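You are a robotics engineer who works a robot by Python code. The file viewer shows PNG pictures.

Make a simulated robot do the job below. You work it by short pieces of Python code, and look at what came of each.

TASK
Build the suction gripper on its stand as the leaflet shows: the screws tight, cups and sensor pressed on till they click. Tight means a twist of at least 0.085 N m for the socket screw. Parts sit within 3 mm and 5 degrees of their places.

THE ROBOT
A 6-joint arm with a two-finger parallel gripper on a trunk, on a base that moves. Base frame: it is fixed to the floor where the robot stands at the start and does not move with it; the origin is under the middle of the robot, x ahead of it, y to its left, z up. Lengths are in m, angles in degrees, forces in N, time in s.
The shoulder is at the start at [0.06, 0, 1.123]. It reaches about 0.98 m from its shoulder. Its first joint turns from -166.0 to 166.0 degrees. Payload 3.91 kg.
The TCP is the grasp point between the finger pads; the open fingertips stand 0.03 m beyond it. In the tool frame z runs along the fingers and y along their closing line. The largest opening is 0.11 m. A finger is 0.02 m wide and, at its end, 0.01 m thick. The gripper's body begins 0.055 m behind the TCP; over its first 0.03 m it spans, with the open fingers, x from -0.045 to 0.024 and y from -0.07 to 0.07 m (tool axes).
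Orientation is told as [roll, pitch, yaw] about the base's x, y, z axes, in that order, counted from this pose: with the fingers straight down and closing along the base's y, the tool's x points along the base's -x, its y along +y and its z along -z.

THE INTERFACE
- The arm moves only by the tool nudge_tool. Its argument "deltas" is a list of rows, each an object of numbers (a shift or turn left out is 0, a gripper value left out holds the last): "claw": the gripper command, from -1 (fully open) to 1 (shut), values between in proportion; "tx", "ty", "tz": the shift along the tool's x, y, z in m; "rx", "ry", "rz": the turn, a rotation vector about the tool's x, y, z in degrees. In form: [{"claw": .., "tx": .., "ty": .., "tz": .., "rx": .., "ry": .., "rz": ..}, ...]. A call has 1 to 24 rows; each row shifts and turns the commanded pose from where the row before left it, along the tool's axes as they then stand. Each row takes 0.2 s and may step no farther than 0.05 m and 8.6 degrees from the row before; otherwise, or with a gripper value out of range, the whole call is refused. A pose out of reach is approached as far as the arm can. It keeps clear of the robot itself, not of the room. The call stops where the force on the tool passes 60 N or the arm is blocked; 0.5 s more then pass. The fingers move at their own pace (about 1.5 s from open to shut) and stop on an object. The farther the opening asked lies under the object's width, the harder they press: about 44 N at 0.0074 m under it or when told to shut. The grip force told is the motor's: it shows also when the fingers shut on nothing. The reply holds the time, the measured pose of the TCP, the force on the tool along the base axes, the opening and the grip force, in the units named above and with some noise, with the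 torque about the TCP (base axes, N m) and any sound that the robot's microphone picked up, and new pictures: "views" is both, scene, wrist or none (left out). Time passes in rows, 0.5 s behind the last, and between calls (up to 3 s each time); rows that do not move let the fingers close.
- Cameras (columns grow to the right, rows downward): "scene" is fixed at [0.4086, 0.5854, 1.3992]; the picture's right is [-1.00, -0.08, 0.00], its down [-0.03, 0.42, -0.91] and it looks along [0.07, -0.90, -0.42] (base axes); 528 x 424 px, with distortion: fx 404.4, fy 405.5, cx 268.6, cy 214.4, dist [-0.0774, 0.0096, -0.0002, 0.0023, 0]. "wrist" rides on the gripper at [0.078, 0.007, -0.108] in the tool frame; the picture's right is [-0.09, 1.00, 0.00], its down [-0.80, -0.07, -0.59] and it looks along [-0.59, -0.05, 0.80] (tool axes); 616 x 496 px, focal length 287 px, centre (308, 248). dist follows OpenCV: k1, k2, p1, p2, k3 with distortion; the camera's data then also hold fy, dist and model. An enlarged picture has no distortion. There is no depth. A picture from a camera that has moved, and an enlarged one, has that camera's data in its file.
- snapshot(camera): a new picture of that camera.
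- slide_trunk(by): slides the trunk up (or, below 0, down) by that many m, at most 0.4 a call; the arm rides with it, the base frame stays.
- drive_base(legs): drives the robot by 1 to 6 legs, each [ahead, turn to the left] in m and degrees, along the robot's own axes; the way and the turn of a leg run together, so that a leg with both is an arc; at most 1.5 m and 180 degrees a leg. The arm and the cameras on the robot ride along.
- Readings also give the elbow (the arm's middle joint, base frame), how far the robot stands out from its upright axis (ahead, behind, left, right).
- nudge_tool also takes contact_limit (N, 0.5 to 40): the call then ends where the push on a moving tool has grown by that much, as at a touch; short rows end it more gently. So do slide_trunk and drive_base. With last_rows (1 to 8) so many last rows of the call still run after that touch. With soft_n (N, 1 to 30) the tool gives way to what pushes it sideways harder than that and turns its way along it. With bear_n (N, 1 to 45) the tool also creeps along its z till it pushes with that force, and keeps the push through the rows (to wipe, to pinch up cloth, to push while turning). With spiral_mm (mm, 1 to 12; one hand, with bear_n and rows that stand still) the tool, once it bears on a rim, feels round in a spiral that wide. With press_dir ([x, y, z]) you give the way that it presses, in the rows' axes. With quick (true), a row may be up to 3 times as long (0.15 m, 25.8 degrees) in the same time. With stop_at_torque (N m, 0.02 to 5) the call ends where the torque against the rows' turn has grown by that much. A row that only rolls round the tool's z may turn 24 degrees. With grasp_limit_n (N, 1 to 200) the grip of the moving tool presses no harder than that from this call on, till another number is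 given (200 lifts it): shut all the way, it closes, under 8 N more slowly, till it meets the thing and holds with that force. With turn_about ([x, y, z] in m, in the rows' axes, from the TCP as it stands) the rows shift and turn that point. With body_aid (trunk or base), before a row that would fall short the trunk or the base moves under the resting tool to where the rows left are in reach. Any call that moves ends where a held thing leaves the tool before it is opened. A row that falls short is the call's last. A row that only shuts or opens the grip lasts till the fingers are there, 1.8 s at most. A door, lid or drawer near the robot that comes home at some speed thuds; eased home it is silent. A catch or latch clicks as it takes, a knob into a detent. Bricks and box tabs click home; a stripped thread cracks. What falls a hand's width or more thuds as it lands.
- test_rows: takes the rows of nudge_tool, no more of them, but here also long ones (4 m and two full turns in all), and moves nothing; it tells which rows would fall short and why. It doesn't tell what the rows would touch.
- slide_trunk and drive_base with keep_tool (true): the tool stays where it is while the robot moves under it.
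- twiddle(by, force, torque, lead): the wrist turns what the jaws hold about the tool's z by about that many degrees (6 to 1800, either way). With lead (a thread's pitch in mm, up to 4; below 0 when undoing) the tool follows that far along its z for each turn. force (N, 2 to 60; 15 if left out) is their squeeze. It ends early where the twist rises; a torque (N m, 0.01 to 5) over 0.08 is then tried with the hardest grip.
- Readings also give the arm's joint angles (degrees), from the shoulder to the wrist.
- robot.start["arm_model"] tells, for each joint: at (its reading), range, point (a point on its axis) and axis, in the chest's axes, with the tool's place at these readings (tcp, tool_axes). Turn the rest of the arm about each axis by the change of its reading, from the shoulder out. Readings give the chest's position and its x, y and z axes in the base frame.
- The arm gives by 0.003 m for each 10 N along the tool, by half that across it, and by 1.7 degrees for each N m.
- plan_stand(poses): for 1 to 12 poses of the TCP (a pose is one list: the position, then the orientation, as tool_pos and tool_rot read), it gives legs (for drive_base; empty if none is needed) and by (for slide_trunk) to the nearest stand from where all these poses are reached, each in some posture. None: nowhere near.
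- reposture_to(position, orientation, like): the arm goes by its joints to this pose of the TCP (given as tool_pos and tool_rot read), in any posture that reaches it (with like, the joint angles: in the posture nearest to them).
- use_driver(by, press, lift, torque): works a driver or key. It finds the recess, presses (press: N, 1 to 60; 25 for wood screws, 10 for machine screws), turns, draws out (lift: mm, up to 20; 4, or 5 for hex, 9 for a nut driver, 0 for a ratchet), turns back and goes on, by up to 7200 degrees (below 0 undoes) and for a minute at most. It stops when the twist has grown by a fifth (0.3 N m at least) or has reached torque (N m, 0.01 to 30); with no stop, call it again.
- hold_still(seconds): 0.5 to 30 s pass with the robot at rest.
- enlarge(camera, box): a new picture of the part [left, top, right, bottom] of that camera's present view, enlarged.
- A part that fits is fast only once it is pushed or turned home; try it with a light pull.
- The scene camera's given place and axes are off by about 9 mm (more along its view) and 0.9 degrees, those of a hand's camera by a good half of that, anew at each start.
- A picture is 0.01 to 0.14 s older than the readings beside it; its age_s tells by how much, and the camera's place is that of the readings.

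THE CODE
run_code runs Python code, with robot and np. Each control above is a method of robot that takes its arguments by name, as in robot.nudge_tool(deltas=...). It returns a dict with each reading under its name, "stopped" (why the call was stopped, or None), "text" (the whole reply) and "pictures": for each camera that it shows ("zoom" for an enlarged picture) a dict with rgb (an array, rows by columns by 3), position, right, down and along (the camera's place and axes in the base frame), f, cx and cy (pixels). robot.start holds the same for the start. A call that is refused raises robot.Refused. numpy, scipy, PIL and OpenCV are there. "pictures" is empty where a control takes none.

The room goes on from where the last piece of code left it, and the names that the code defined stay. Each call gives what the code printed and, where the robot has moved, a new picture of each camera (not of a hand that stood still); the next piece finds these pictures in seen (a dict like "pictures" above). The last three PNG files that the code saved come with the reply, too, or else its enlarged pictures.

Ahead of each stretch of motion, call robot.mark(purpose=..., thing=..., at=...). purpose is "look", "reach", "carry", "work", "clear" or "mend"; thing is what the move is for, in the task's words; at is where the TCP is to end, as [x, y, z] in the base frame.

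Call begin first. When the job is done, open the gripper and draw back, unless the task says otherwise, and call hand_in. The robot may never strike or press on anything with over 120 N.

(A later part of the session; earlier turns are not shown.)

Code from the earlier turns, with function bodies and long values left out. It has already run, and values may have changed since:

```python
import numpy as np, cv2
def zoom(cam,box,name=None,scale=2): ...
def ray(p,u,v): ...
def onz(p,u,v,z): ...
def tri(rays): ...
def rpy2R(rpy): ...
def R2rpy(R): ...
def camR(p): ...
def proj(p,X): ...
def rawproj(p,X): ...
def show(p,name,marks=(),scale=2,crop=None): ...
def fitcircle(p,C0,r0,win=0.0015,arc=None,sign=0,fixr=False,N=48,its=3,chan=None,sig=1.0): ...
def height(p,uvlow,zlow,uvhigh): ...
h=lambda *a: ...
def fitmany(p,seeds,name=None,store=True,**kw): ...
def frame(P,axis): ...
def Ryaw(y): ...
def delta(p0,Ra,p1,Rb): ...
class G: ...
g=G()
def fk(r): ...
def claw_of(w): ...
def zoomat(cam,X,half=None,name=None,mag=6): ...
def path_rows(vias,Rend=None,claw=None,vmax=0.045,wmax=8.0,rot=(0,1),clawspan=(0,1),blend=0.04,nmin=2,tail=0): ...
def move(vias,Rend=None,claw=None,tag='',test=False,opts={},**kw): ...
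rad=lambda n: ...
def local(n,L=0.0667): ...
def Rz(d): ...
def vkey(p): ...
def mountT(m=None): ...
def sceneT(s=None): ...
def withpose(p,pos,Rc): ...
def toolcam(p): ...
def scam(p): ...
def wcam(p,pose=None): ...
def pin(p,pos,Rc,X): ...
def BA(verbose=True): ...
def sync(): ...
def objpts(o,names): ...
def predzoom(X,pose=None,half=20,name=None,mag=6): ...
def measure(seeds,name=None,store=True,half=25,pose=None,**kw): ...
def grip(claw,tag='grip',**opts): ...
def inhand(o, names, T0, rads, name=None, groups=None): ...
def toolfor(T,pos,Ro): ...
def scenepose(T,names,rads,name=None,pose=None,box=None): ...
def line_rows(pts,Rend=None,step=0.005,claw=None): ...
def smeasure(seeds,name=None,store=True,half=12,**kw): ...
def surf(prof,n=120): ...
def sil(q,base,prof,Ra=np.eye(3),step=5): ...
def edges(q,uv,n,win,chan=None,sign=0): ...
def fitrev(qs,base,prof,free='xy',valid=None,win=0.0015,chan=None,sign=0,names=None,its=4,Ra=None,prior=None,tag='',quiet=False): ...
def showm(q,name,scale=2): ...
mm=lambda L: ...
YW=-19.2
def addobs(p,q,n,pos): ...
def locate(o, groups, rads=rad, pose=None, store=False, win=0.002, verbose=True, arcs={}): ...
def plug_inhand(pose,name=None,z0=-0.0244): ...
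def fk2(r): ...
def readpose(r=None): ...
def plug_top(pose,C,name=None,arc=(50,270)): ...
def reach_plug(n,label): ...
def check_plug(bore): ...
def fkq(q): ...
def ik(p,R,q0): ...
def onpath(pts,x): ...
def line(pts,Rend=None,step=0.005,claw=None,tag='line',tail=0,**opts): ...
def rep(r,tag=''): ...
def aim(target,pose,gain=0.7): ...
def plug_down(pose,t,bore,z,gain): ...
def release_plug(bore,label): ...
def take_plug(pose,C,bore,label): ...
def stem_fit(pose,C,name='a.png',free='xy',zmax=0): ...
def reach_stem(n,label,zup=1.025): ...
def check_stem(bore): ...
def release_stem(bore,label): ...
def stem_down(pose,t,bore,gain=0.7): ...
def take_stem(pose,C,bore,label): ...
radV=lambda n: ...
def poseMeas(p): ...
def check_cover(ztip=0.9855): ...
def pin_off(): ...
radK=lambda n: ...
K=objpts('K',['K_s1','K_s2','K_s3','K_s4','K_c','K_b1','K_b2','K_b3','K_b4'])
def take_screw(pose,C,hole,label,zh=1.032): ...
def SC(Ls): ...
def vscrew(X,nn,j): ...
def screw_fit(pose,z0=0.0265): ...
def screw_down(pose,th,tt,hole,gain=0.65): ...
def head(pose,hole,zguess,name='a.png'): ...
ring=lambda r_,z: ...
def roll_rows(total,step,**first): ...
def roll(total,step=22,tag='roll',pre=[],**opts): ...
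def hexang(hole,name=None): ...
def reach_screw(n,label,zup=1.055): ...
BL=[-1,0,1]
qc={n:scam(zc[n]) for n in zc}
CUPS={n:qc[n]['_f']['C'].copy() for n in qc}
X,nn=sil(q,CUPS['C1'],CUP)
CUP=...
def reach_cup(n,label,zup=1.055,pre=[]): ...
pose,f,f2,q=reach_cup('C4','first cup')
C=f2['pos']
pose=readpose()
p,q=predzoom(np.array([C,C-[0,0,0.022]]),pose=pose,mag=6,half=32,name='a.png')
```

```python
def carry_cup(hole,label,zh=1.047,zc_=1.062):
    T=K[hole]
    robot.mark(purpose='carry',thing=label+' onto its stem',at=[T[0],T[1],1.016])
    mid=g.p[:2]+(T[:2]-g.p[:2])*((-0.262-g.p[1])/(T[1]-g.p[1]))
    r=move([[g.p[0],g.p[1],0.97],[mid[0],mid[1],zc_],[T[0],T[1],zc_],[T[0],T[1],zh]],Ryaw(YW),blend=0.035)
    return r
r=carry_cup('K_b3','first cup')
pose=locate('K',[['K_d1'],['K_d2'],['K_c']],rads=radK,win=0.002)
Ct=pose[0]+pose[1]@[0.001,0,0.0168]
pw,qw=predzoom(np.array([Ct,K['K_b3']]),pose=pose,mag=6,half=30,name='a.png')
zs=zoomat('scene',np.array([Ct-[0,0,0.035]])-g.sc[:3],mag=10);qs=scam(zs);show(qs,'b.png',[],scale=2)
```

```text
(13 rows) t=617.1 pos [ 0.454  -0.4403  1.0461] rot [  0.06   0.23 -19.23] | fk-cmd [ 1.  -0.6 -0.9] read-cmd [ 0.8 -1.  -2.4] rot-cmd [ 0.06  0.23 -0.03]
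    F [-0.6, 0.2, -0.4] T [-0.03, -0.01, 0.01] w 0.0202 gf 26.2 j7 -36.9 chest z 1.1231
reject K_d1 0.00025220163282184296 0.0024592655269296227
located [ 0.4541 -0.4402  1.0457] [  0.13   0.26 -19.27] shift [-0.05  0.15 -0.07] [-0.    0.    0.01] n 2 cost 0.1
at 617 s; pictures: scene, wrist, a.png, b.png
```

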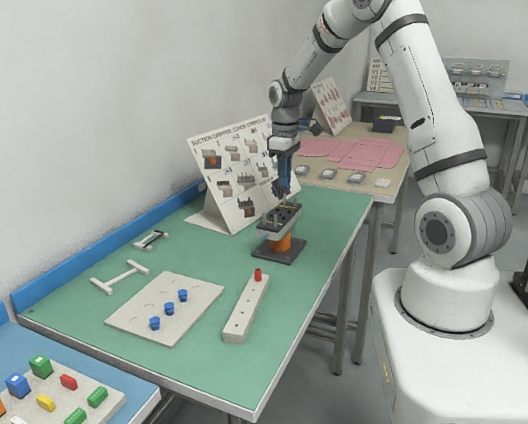

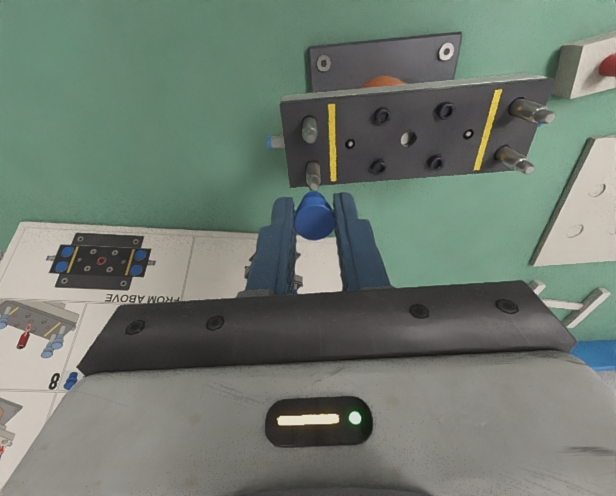

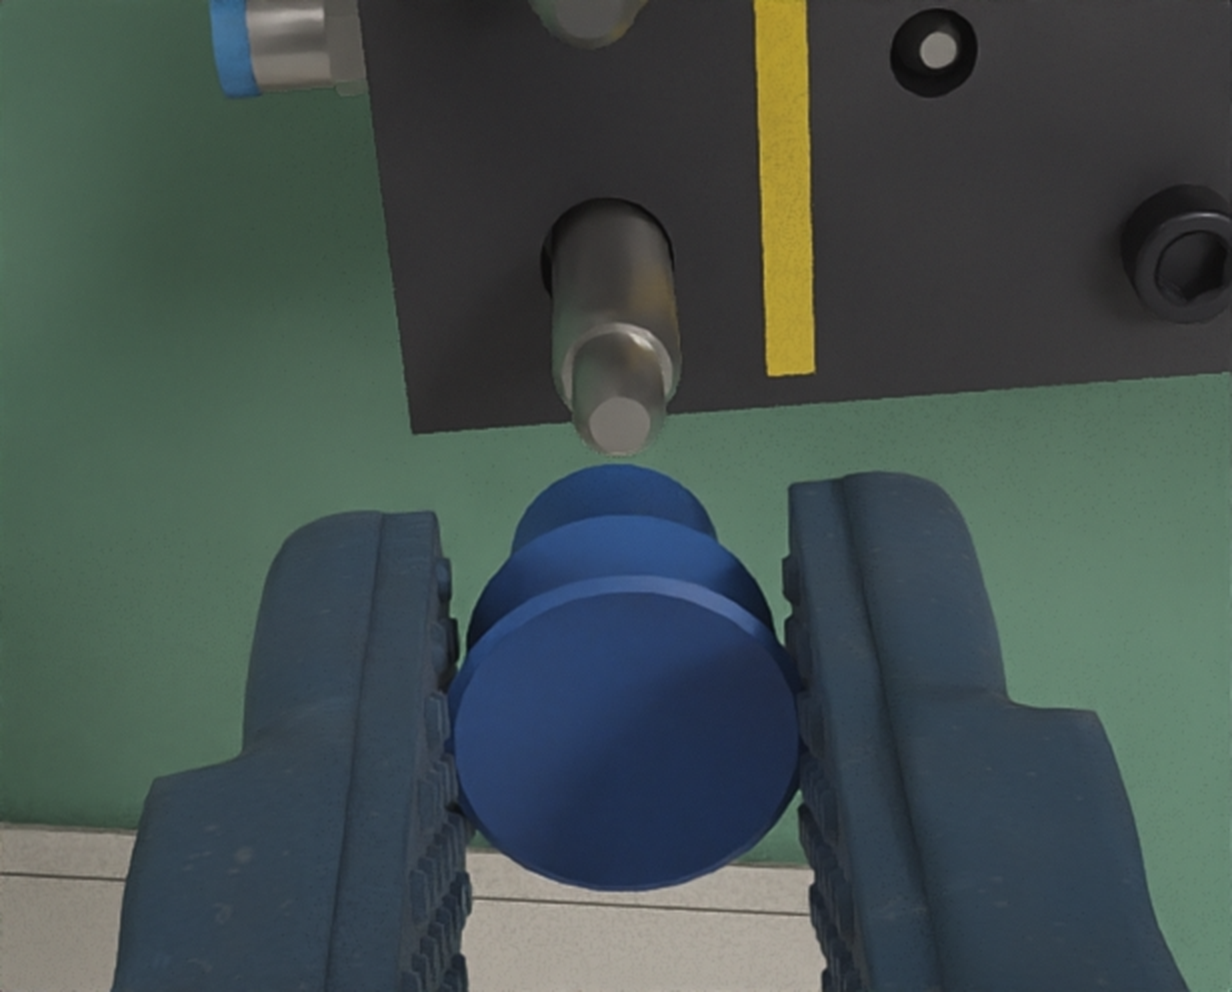

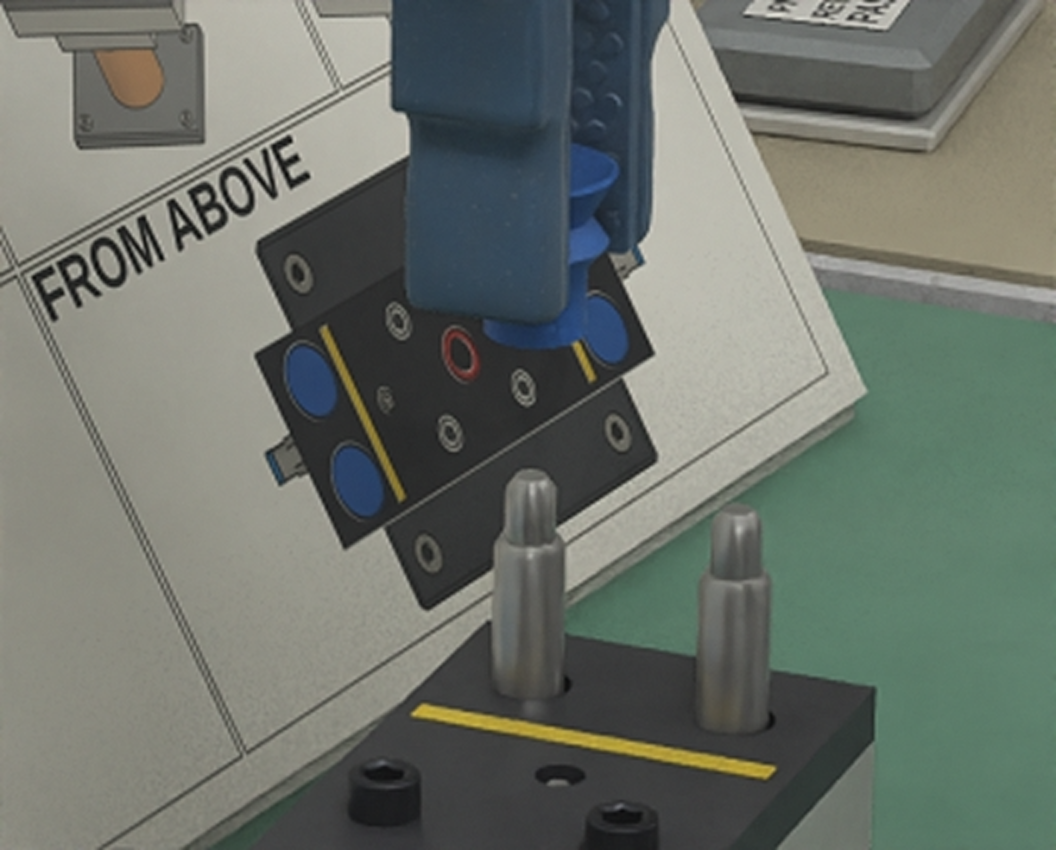

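```python
def tip_fit(q,hole,z=0.9855):
    C=np.array([K[hole][0],K[hole][1],z])
    best=min((fitcircle(q,C+[dx,dy,0],0.00222,win=0.0008,N=32,fixr=True) for dx in(-.001,0,.001) for dy in(-.001,0,.001)),key=lambda f:f['res'])
    f=fitcircle(q,best['C'],0.00222,win=0.0004,N=48)
    print(hole,'tip',np.round(f['C'],5),'off hole',np.round((f['C']-C)[:2]*1000,2),'r %.2f res %.3f'%(f['r']*1000,f['res']*1000))
    return f
def cup_circles(q,pose,z0):
    C=pose[0]+pose[1]@[0.001,0,z0];a=180+YW
    lip=fitcircle(q,C,0.0109,win=0.002,N=60,arc=(YW-50,YW+50),fixr=True,chan=BL,sign=-1)
    print('lip far',np.round(lip['C'],5),lip['res']*1000)
    lipn=fitcircle(q,lip['C'],0.0109,win=0.0005,N=60,arc=(a-55,a+55),fixr=True)
    print('lip near',np.round(lipn['C'],5),lipn['res']*1000)
    bel=fitcircle(q,lip['C']-[0,0,0.010],0.00975,win=0.001,N=60,arc=(a-65,a+65),fixr=True)
    print('bellows',np.round(bel['C'],5),bel['res']*1000)
    ft=fitcircle(q,lip['C']-[0,0,0.0225],0.007,win=0.0015,N=60,arc=(a-70,a+70),fixr=True,chan=BL,sign=-1)
    print('foot',np.round(ft['C'],5),ft['res']*1000)
    return lip,lipn,bel,ft
ftip=tip_fit(qw,'K_b3');cc=cup_circles(qw,pose,0.0168)
show(qw,'a.png',[(x['ring'],(255,0,0)) for x in (ftip,)+cc])
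C=(cc[0]['C']+cc[1]['C'])/2
for L in (0.0225,):
    prof=[(0.007,-L)]+CUP[1:]
    X,nn=sil(qs,C,prof);show(qs,'b.png',[(proj(qs,C+X),(255,0,0)),(proj(qs,ftip['C']+0.0022*np.c_[np.cos(np.arange(0,6.28,.4)),np.sin(np.arange(0,6.28,.4)),np.zeros(16)]),(0,255,0))],scale=3)
```

```text
K_b3 tip [ 0.4536 -0.4395  0.9855] off hole [0.58 0.15] r 2.24 res 0.056
lip far [ 0.4537 -0.4403  1.0289] 0.024710577192636404
lip near [ 0.4536 -0.4401  1.0289] 0.023930762092488206
bellows [ 0.4536 -0.4402  1.0189] 0.023593789854500953
foot [ 0.4534 -0.4403  1.0064] 0.030487290152912162
at 617 s; pictures: a.png, b.png
```

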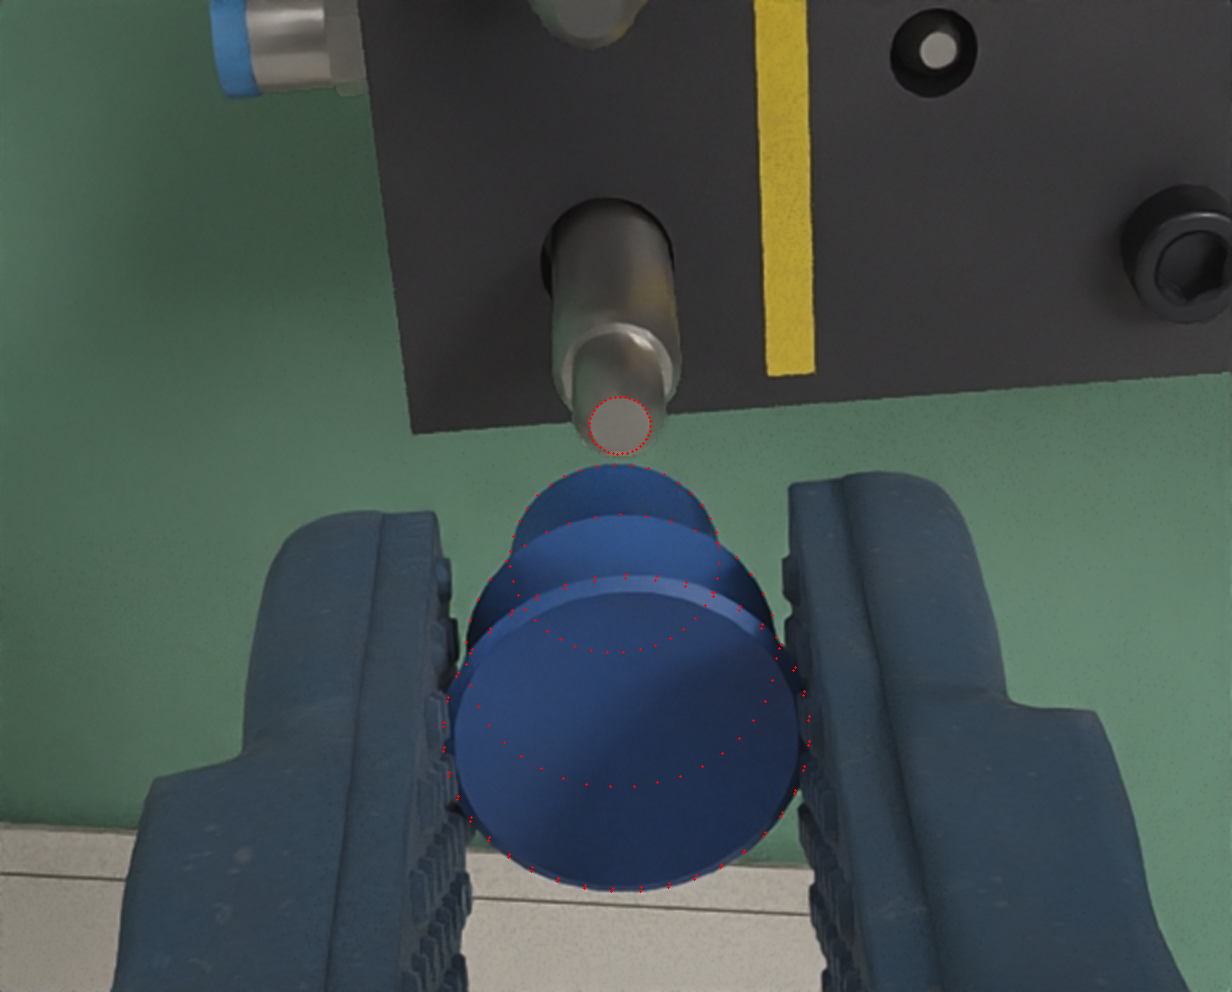

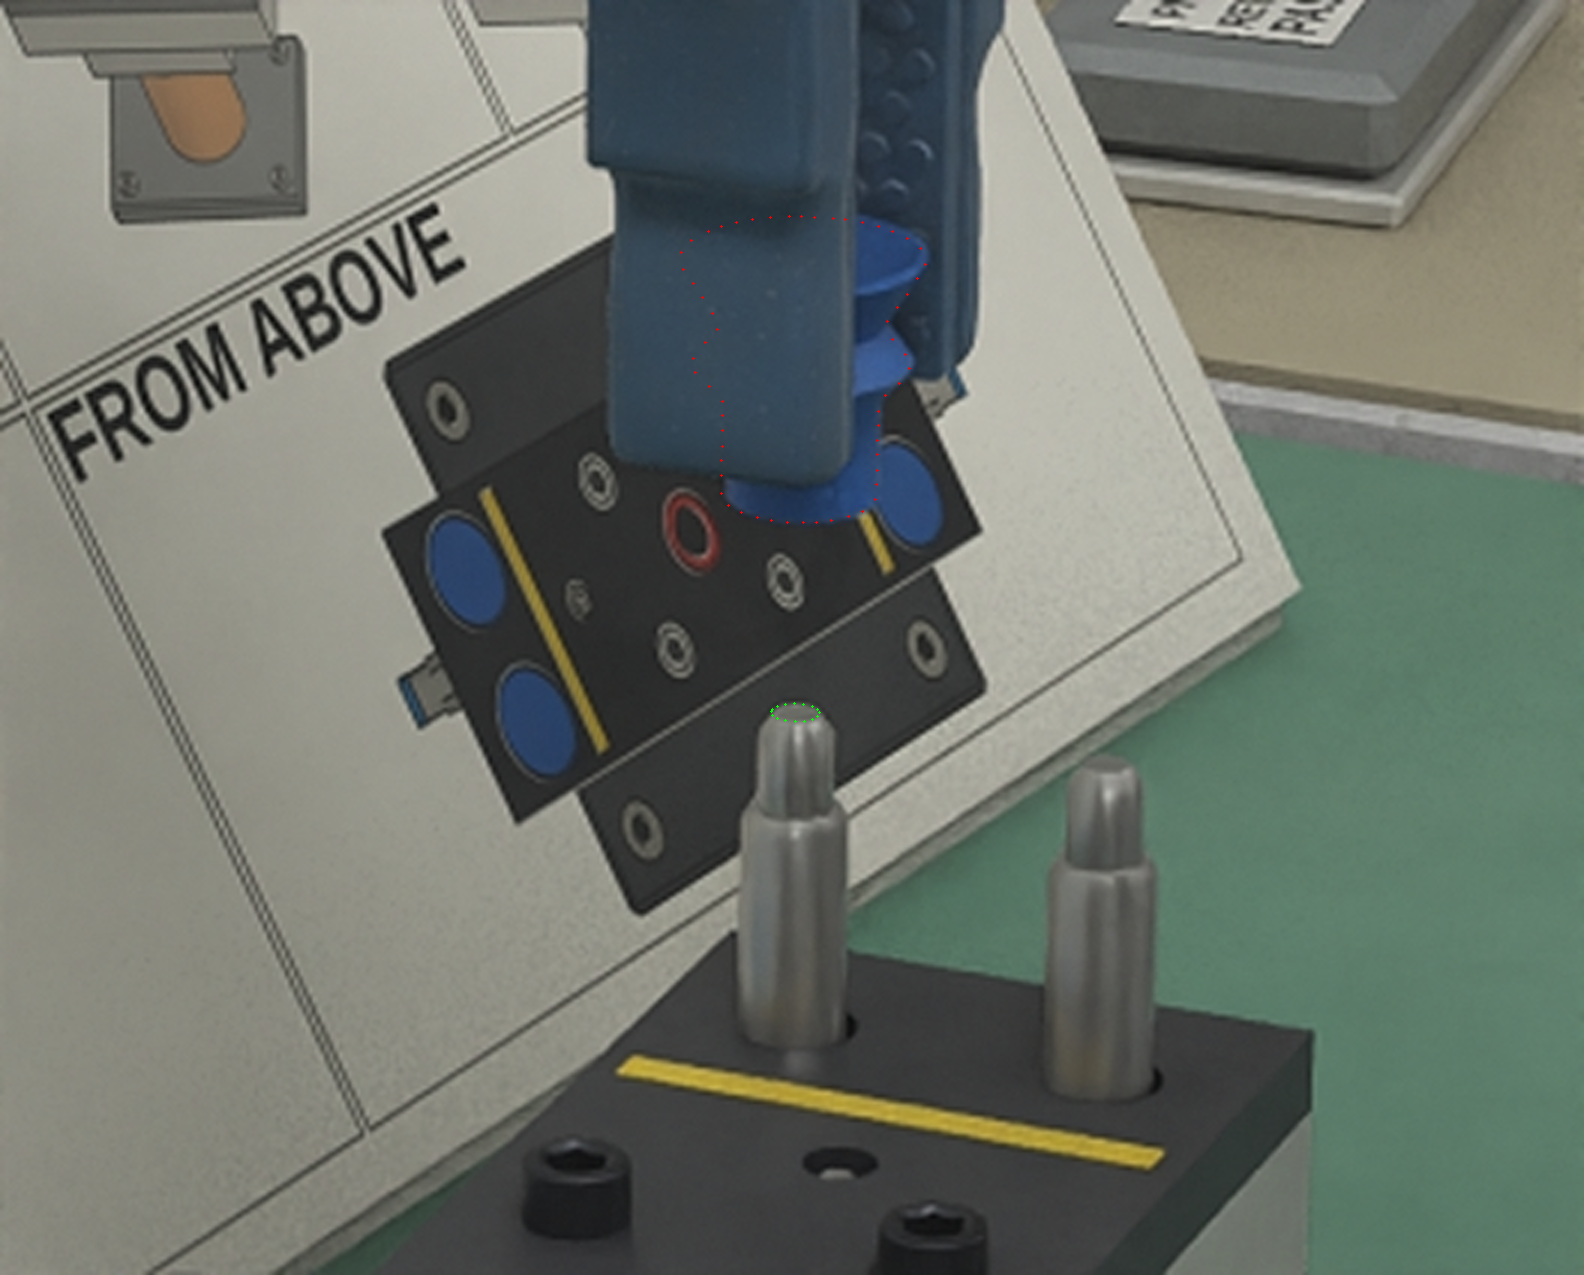

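```python
def cup_down(pose,foot,tip,hole,gain=0.65,lim=6):
    tf=pose[1].T@(foot-pose[0]);tp=tip-pose[1]@tf
    tq=tp+np.r_[(K[hole]-tip)[:2]*0.5,0]
    print('foot in hand',tf*1000,'TCP at first touch',tp)
    r=line([aim(tp+[0,0,0.004],pose,gain),aim(tp-[0,0,0.002],pose,gain),aim(tq-[0,0,0.014],pose,gain)],Ryaw(YW),contact_limit=lim,step=0.004)
    p2=readpose();print('TCP',p2[0],'sunk mm %.1f'%((tp[2]-p2[0][2])*1000),'side',(p2[0]-tp)[:2]*1000)
    return tp,r
tp,r=cup_down(pose,cc[3]['C'],ftip['C'],'K_b3')
print(r['text'])
zs=zoomat('scene',np.array([ftip['C']])-g.sc[:3],mag=12);qs=scam(zs);show(qs,'b.png',[],scale=2)
```

```text
foot in hand [ 0.4127 -0.3776 39.2967] TCP at first touch [ 0.4543 -0.4395  1.0248]
line (11 rows) t=619.7 pos [ 0.4531 -0.4389  1.0203] rot [  0.12   0.3  -19.33] | fk-cmd [-0.2  0.2  8.7] read-cmd [-1.   1.2  8. ] rot-cmd [ 0.12  0.3  -0.13]
    F [0.6, 0.0, 0.2] T [0.0, 0.0, 0.02] w 0.0202 gf 26.0 j7 -36.8 chest z 1.123
     ["stopped in row 10: the force on the tool changed by as much as was asked; the commanded pose now lies on the row's line, as far along as the tool got"]
TCP [ 0.4531 -0.4388  1.0201] sunk mm 4.7 side [-1.1214  0.6424]
clock: 619.7
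tool_pos: [0.4523, -0.438, 1.0196]
tool_rot: [0.2, 0.3, -19.3]
contact_force: [0.6, 0.0, 0.2]
wrist_torque: [0.0, 0.0, 0.02]
gripper_width: 0.0202
grip_force: 26.0
joint angles: [56.2, 30.1, 0.0, 103.1, -0.1, 47.1, -36.8]
elbow: [0.2886, -0.1945, 1.4486]
joints allow a turn about the tool's z of: [210.0, -130.0]
trunk travel left (down, up): [-0.549, 0.061]
robot x, y, heading: [0.1, 0.0001, -0.0]
stands out: [0.412, 0.26, 0.263, 0.5]
chest position: [0.0996, 0.0009, 1.123]
chest axes: [[1.0, 0.0, -0.0001], [0.0, 1.0, 0.0001], [0.0001, -0.0001, 1.0]]
stopped in row 10: the force on the tool changed by as much as was asked; the commanded pose now lies on the row's line, as far along as the tool got
at 620 s; pictures: scene, wrist, b.png
```

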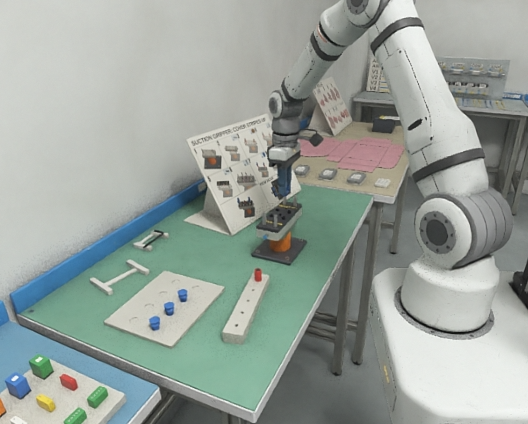

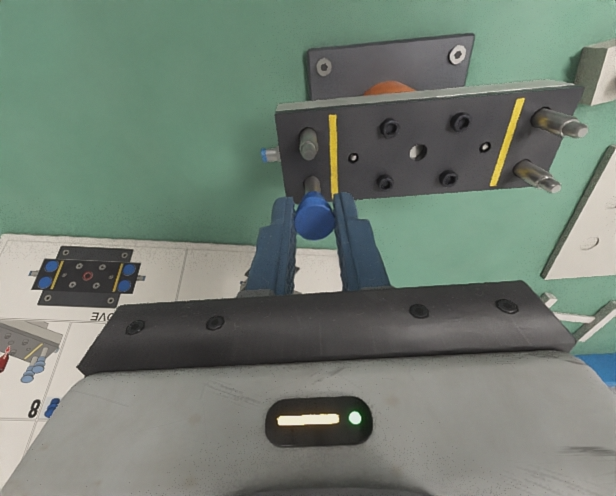

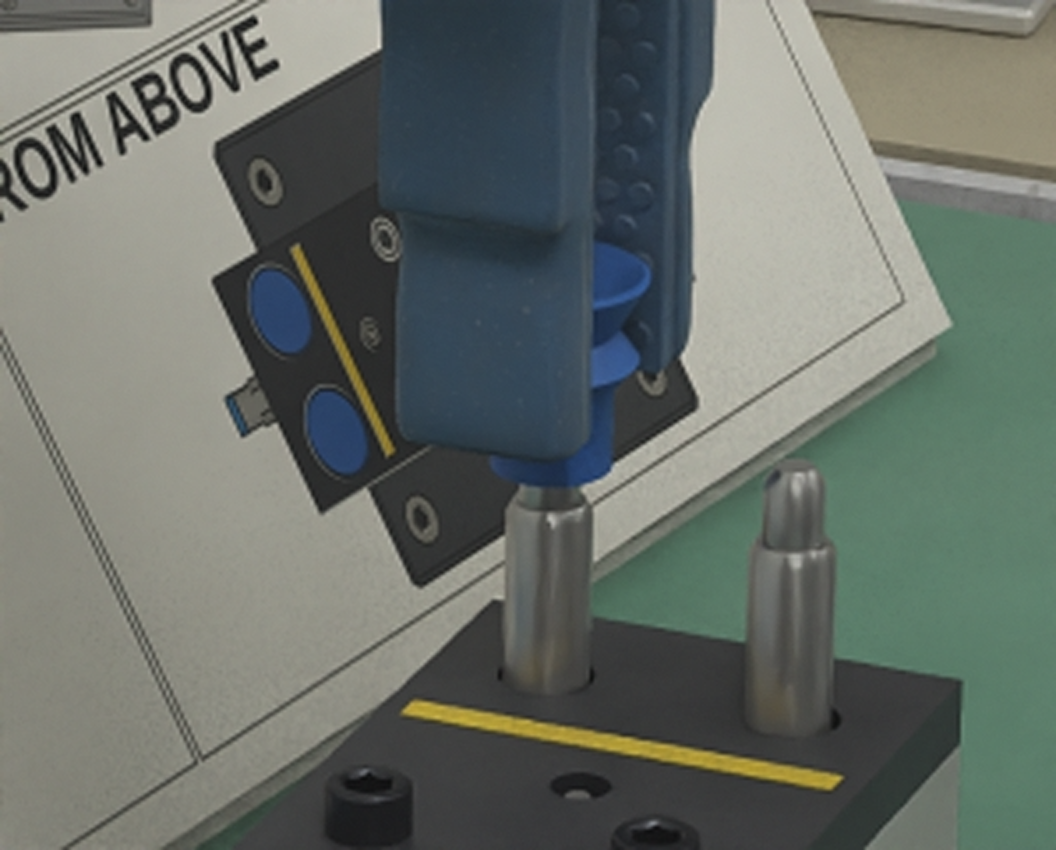

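```python
robot.mark(purpose='work',thing='press the first cup till it clicks',at=[tp[0],tp[1],tp[2]-0.0095])
p2=readpose()
tq=tp+np.r_[(K['K_b3']-ftip['C'])[:2]*0.7,0]
d=np.r_[(tq-p2[0])[:2]*0.7,0]
r=line([g.p+d+[0,0,-0.004],g.p+d+[0,0,-0.0135]],Ryaw(YW),contact_limit=25,step=0.0015)
print(r['text'])
p2=readpose();print('TCP',p2[0],'sunk mm %.1f'%((tp[2]-p2[0][2])*1000),'side',(p2[0]-tp)[:2]*1000)
zs=zoomat('scene',np.array([ftip['C']])-g.sc[:3],mag=12);qs=scam(zs);show(qs,'b.png',[],scale=2)
```

```text
line (10 rows) t=621.9 pos [ 0.4545 -0.4402  1.0145] rot [ -0.05  -0.17 -19.26] | fk-cmd [ 0.5 -0.5  7.9] read-cmd [0.  0.2 6.9] rot-cmd [-0.05 -0.17 -0.06]
    F [0.6, 1.3, 18.4] T [0.1, -0.04, -0.03] w 0.0202 gf 26.5 j7 -37.0 chest z 1.1233
     ['heard: snap']
clock: 621.9
tool_pos: [0.454, -0.4395, 1.0135]
tool_rot: [-0.1, -0.2, -19.2]
contact_force: [0.6, 1.3, 18.4]
wrist_torque: [0.1, -0.04, -0.03]
gripper_width: 0.0202
grip_force: 26.5
joint angles: [56.2, 30.7, 0.0, 103.3, 0.1, 45.9, -37.0]
elbow: [0.2919, -0.1975, 1.4482]
joints allow a turn about the tool's z of: [210.0, -130.0]
trunk travel left (down, up): [-0.549, 0.061]
robot x, y, heading: [0.1, 0.0001, -0.0]
stands out: [0.41, 0.26, 0.263, 0.5]
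chest position: [0.0988, 0.0015, 1.1233]
chest axes: [[1.0, 0.0, 0.0007], [0.0, 1.0, -0.001], [-0.0007, 0.001, 1.0]]
heard: snap
TCP [ 0.4542 -0.4398  1.0144] sunk mm 10.3 side [-0.1047 -0.3216]
at 622 s; pictures: scene, wrist, b.png
```

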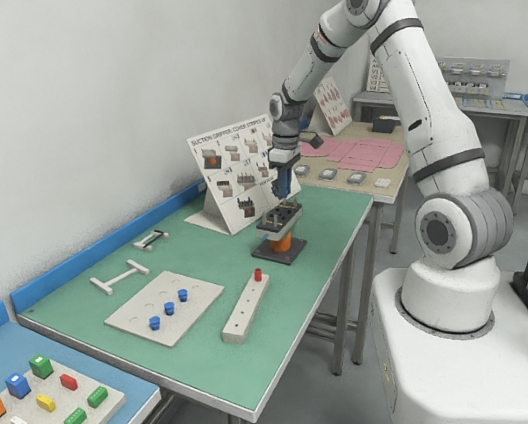

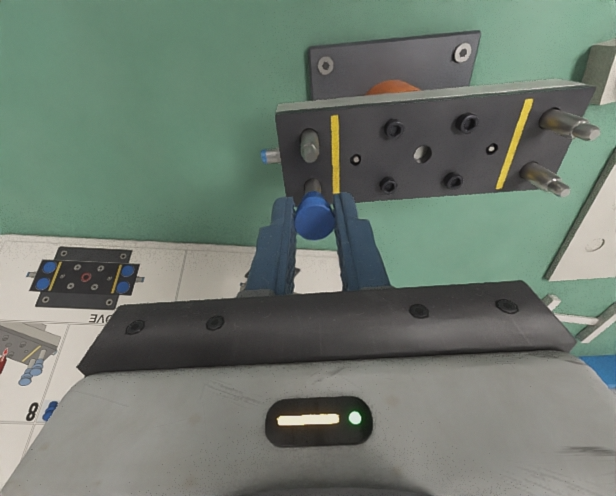

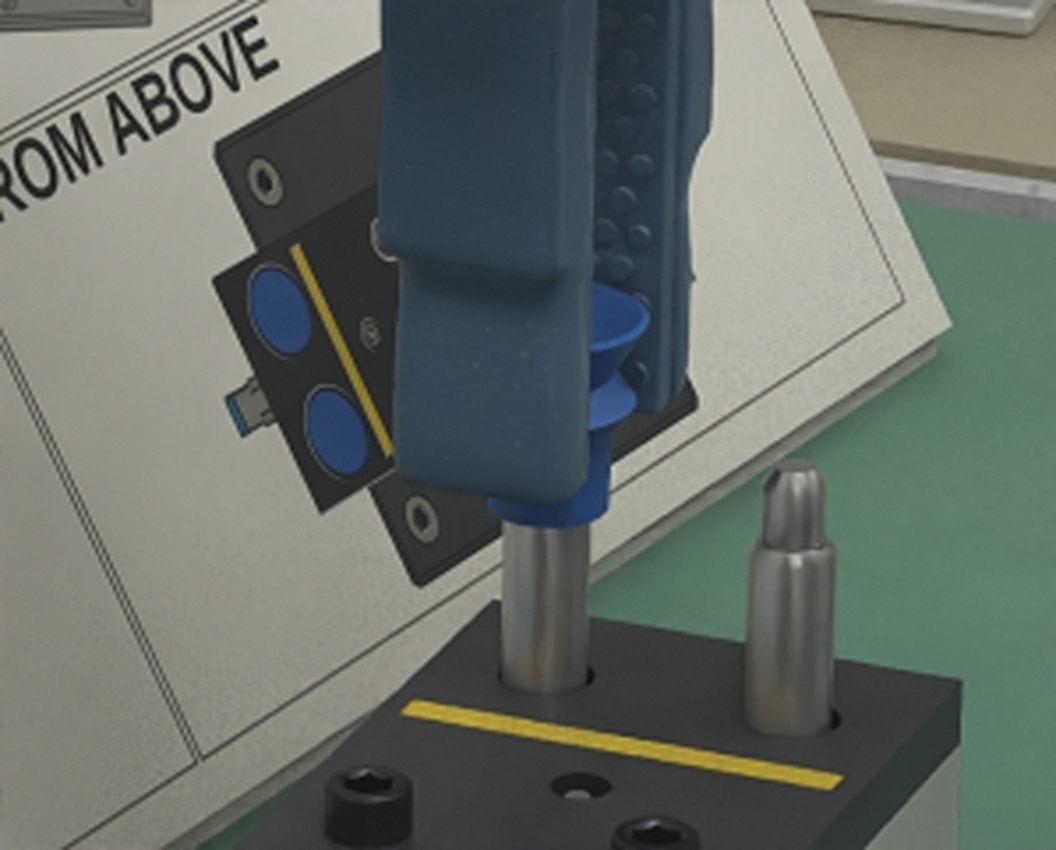

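```python
robot.mark(purpose='work',thing='light pull on the first cup',at=[tp[0],tp[1],tp[2]-0.008])
z0=g.p[2]
r=line([g.p+[0,0,0.0092]],Ryaw(YW),step=0.003,tail=3)
p2=readpose();print('TCP',p2[0],'sunk mm %.1f'%((tp[2]-p2[0][2])*1000))
zs=zoomat('scene',np.array([ftip['C']])-g.sc[:3],mag=12);qs=scam(zs);show(qs,'b.png',[],scale=2)
```

```text
line (7 rows) t=623.4 pos [ 0.4537 -0.4398  1.0167] rot [  0.     0.14 -19.33] | fk-cmd [-0.3 -0.1  0.9] read-cmd [ 0.   0.5 -0.8] rot-cmd [ 0.    0.14 -0.13]
    F [-0.3, 0.6, -1.5] T [0.01, 0.04, -0.01] w 0.0202 gf 26.0 j7 -36.8 chest z 1.1237
     ['mean force: [-0.05, 0.15, -0.53]']
TCP [ 0.4539 -0.4395  1.0164] sunk mm 8.4
at 623 s; pictures: scene, wrist, b.png
```

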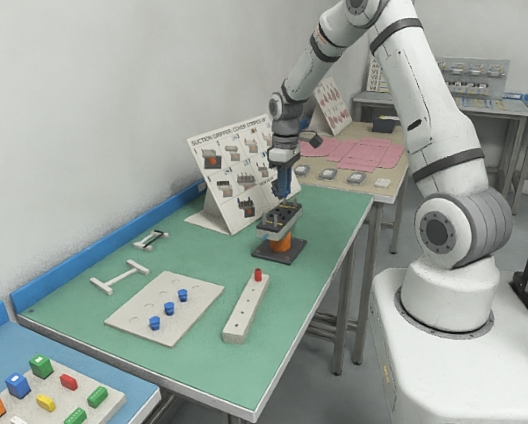

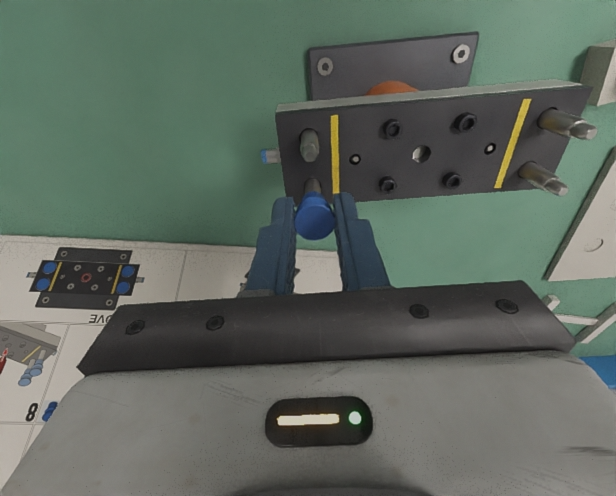

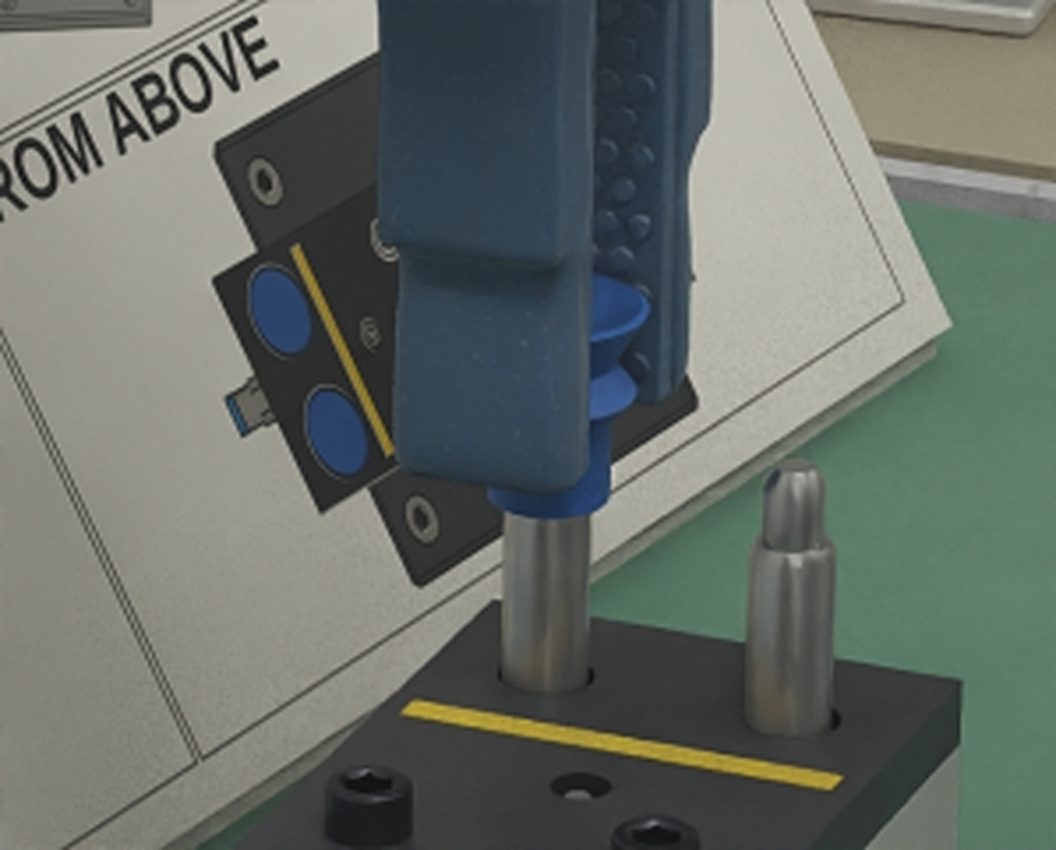

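```python
r=line([g.p+[0,0,0.0014]],Ryaw(YW),step=0.0007,tail=3)
p2=readpose();print('TCP',p2[0],'sunk mm %.1f'%((tp[2]-p2[0][2])*1000))
zs=zoomat('scene',np.array([ftip['C']])-g.sc[:3],mag=12);qs=scam(zs);show(qs,'b.png',[],scale=2)
```

```text
line (5 rows) t=624.5 pos [ 0.4536 -0.4396  1.0166] rot [  0.07   0.22 -19.33] | fk-cmd [-0.4  0.1 -0.5] read-cmd [ 0.1  0.3 -2.1] rot-cmd [ 0.07  0.22 -0.13]
    F [-0.2, 0.4, -2.4] T [0.01, -0.01, 0.0] w 0.0202 gf 26.0 j7 -36.8 chest z 1.1237
     ['mean force: [0.2, 0.01, -2.63]']
TCP [ 0.4539 -0.4394  1.0164] sunk mm 8.4
at 625 s; pictures: scene, wrist, b.png
```

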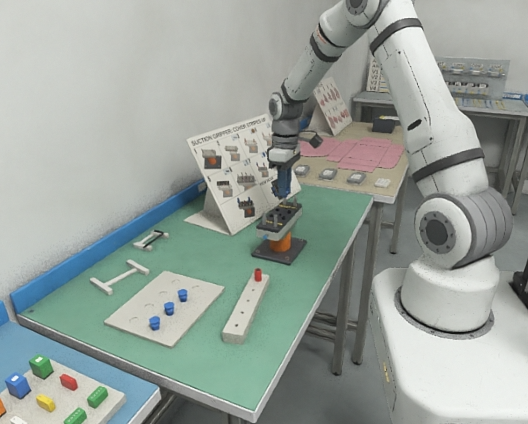

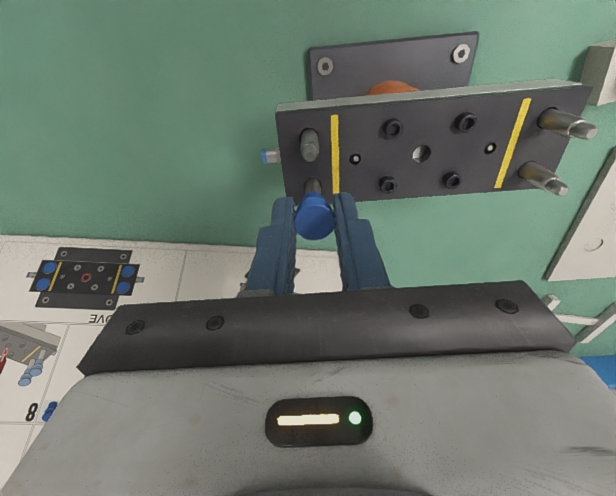

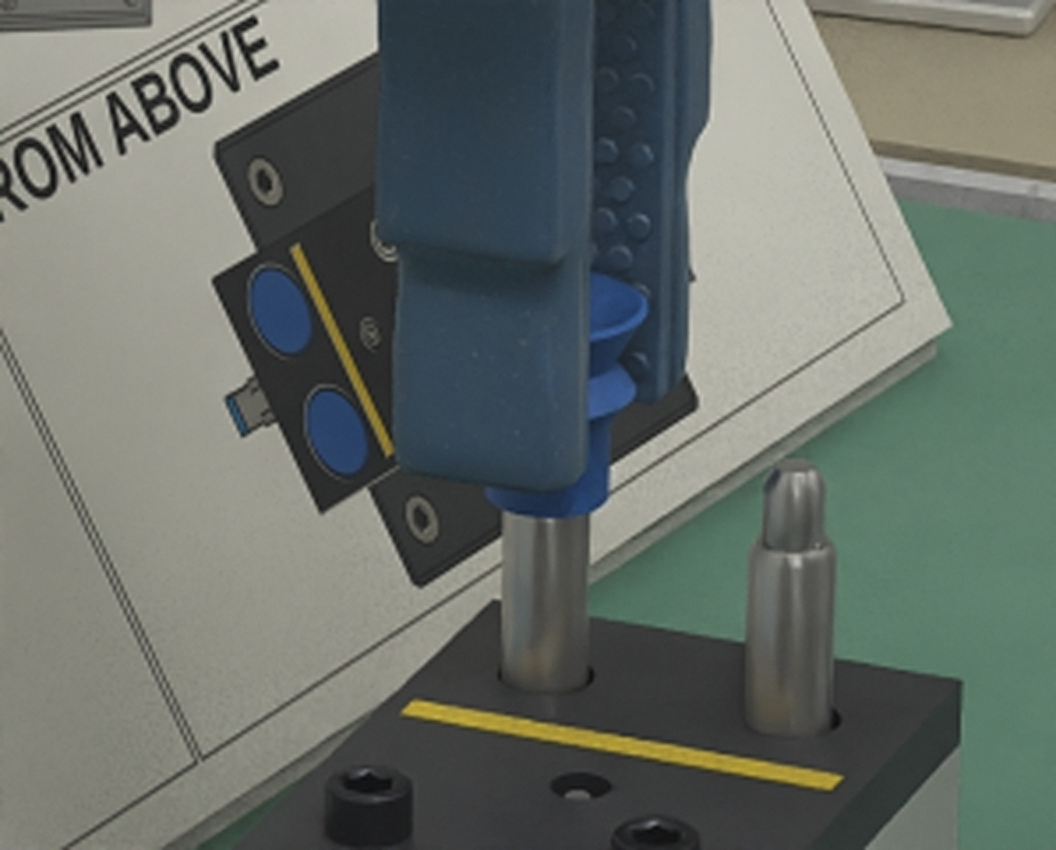

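```python
CUP=[(0.007,-0.0225)]+CUP[1:]
robot.mark(purpose='clear',thing='first cup',at=[g.p[0],g.p[1],1.05])
r=grip(claw_of(0.033))
pose,f,f2,q=reach_cup('C3','second cup',zup=1.06)
zs=zoomat('scene',np.array([ftip['C']])-g.sc[:3],mag=12);qs=scam(zs);show(qs,'b.png',[],scale=2)
```

```text
grip t=625.3 pos [ 0.4538 -0.44    1.0183] rot [ -0.     0.13 -19.33] | fk-cmd [-0.2 -0.3  1.1] read-cmd [-0.1 -0.2 -0.5] rot-cmd [-0.    0.13 -0.13]
    F [1.2, -0.4, -0.6] T [-0.02, -0.01, -0.02] w 0.0334 gf 0.1 j7 -36.8 chest z 1.1238
     ['mean force: [0.14, -0.06, -1.01]']
 (14 rows) t=628.7 pos [ 0.6609 -0.123   0.9168] rot [  0.04   0.12 -19.38] | fk-cmd [ 0.6 -1.1  2.3] read-cmd [ 0.1 -0.7  0.5] rot-cmd [ 0.04  0.12 -0.18]
    F [-0.4, 1.0, 0.1] T [0.0, -0.04, 0.0] w 0.0334 gf 0.0 j7 5.5 chest z 1.1238
pose [ 0.661  -0.1229  0.9162] [  0.0417   0.1619 -19.3944]
wrist [ 0.6613 -0.1222  0.8783] shift [ 1.02 -0.28  0.  ] dr 0.00 tilt [0. 0.] res mm [0.079] n [106]
both [ 0.6607 -0.122   0.8792] shift [-0.54  0.16  0.92] dr 0.00 tilt [-0.  0.] res mm [0.024, 0.447] n [107, 64]
at 629 s; pictures: scene, wrist, a.png, b.png
```

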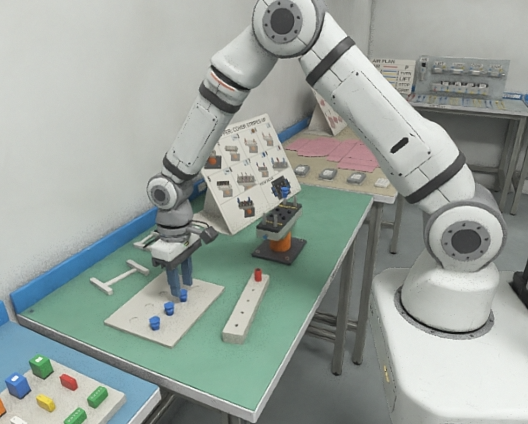

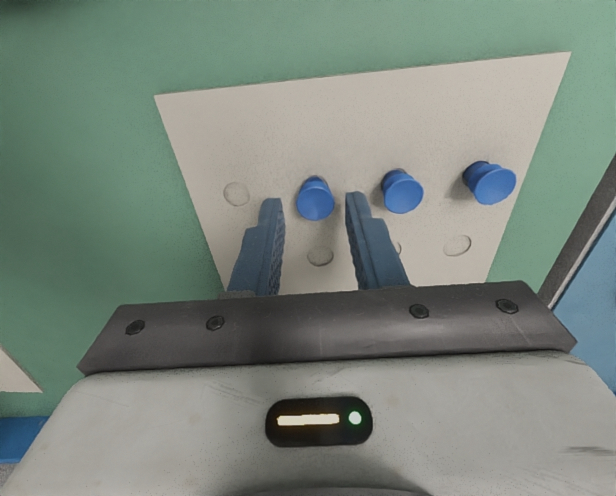

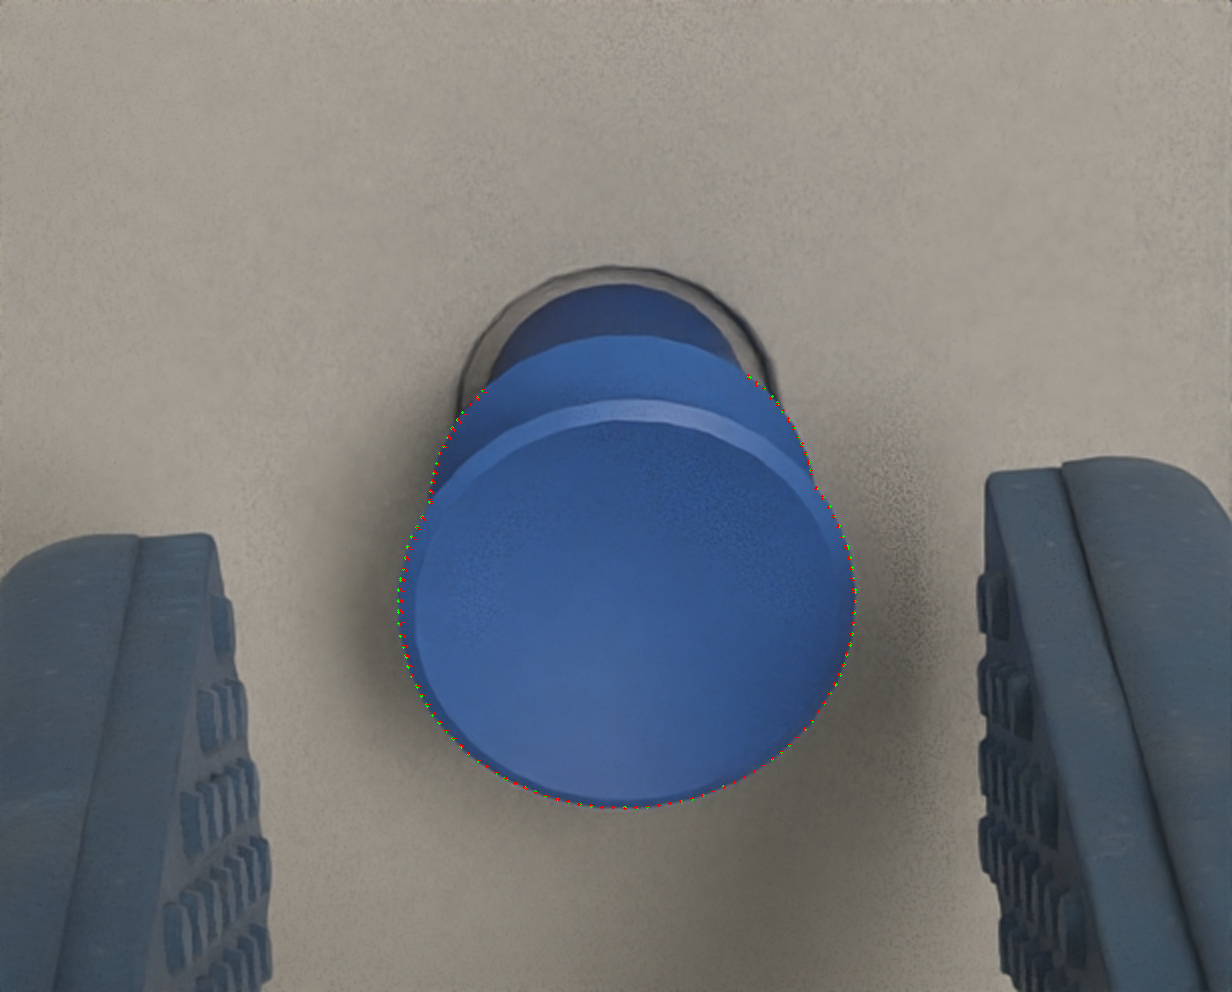

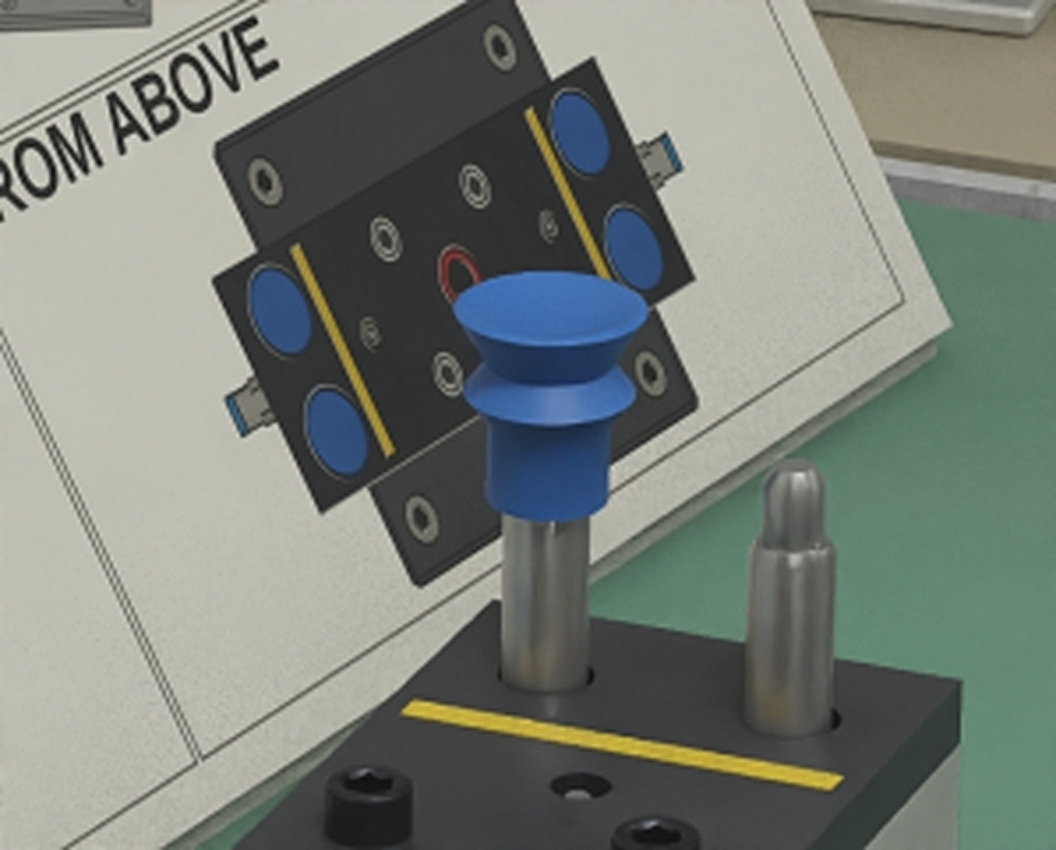

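```python
def take_cup(pose,C):
    r=line([aim([C[0],C[1],C[2]+0.0165],pose,0.65)],Ryaw(YW),contact_limit=4)
    r=grip(1.0,grasp_limit_n=30)
    assert 0.018<r['gripper_width']<0.023
    p2=readpose();return p2[0][2]-C[2]
def cup_measure(hole,z0):
    pose=locate('K',[['K_d1'],['K_d2'],['K_c']],rads=radK,win=0.002)
    Ct=pose[0]+pose[1]@[0.001,0,z0]
    pw,qw=predzoom(np.array([Ct,K[hole]]),pose=pose,mag=6,half=30)
    ftip=tip_fit(qw,hole);cc=cup_circles(qw,pose,z0)
    show(qw,'a.png',[(x['ring'],(255,0,0)) for x in (ftip,)+cc])
    qs=scam(zoomat('scene',np.array([Ct-[0,0,0.03]])-g.sc[:3],mag=11))
    C=(cc[0]['C']+cc[1]['C'])/2;X,nn=sil(qs,C,CUP)
    show(qs,'b.png',[(proj(qs,C+X),(255,0,0)),(proj(qs,ftip['C']+0.0022*np.c_[np.cos(np.arange(0,6.28,.4)),np.sin(np.arange(0,6.28,.4)),np.zeros(16)]),(0,255,0))],scale=2)
    return pose,ftip,cc
z0=take_cup(pose,f2['pos']);print('lip below TCP',z0)
r=carry_cup('K_b1','second cup')
pose,ftip,cc=cup_measure('K_b1',z0)
```

```text
line (4 rows) t=630.0 pos [ 0.6607 -0.122   0.8961] rot [  0.03   0.12 -19.38] | fk-cmd [ 0.5 -0.7  1.4] read-cmd [ 0.6 -1.7 -0.7] rot-cmd [ 0.03  0.12 -0.18]
    F [0.3, -0.6, -0.1] T [0.03, 0.0, 0.01] w 0.0334 gf 0.1 j7 5.6 chest z 1.1238
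grip t=631.5 pos [ 0.6595 -0.1217  0.8957] rot [  0.02   0.31 -19.38] | fk-cmd [-0.8 -0.4  1.1] read-cmd [ 0.2 -1.7 -0.4] rot-cmd [ 0.02  0.31 -0.18]
    F [-0.3, 0.2, 0.6] T [-0.03, 0.06, 0.0] w 0.0202 gf 26.4 j7 5.6 chest z 1.1238
     ['mean force: [0.08, 0.01, 0.37]']
lip below TCP 0.01592573478984316
 (11 rows) t=634.2 pos [ 0.4961 -0.3143  1.0475] rot [  0.01   0.21 -19.32] | fk-cmd [-1.5 -1.   0.5] read-cmd [-1.8 -0.3 -1.4] rot-cmd [ 0.01  0.21 -0.12]
    F [0.5, -0.1, 0.1] T [0.01, -0.02, -0.01] w 0.0202 gf 26.3 j7 -23.6 chest z 1.1238
reject K_d1 0.00023247980147513697 0.0027921514943323776
located [ 0.4963 -0.3142  1.0464] [  0.04   0.2  -19.29] shift [ 0.19  0.02 -0.56] [ 0.01 -0.01  0.05] n 2 cost 0.9
K_b1 tip [ 0.498  -0.3131  0.9855] off hole [0.32 0.2 ] r 2.17 res 0.030
lip far [ 0.4958 -0.314   1.0305] 0.028356056115640994
lip near [ 0.4957 -0.3141  1.0305] 0.01887862458674252
bellows [ 0.4958 -0.314   1.0205] 0.028112308958565604
foot [ 0.4958 -0.3138  1.008 ] 0.02008058262842208
at 634 s; pictures: scene, wrist, a.png, b.png
```

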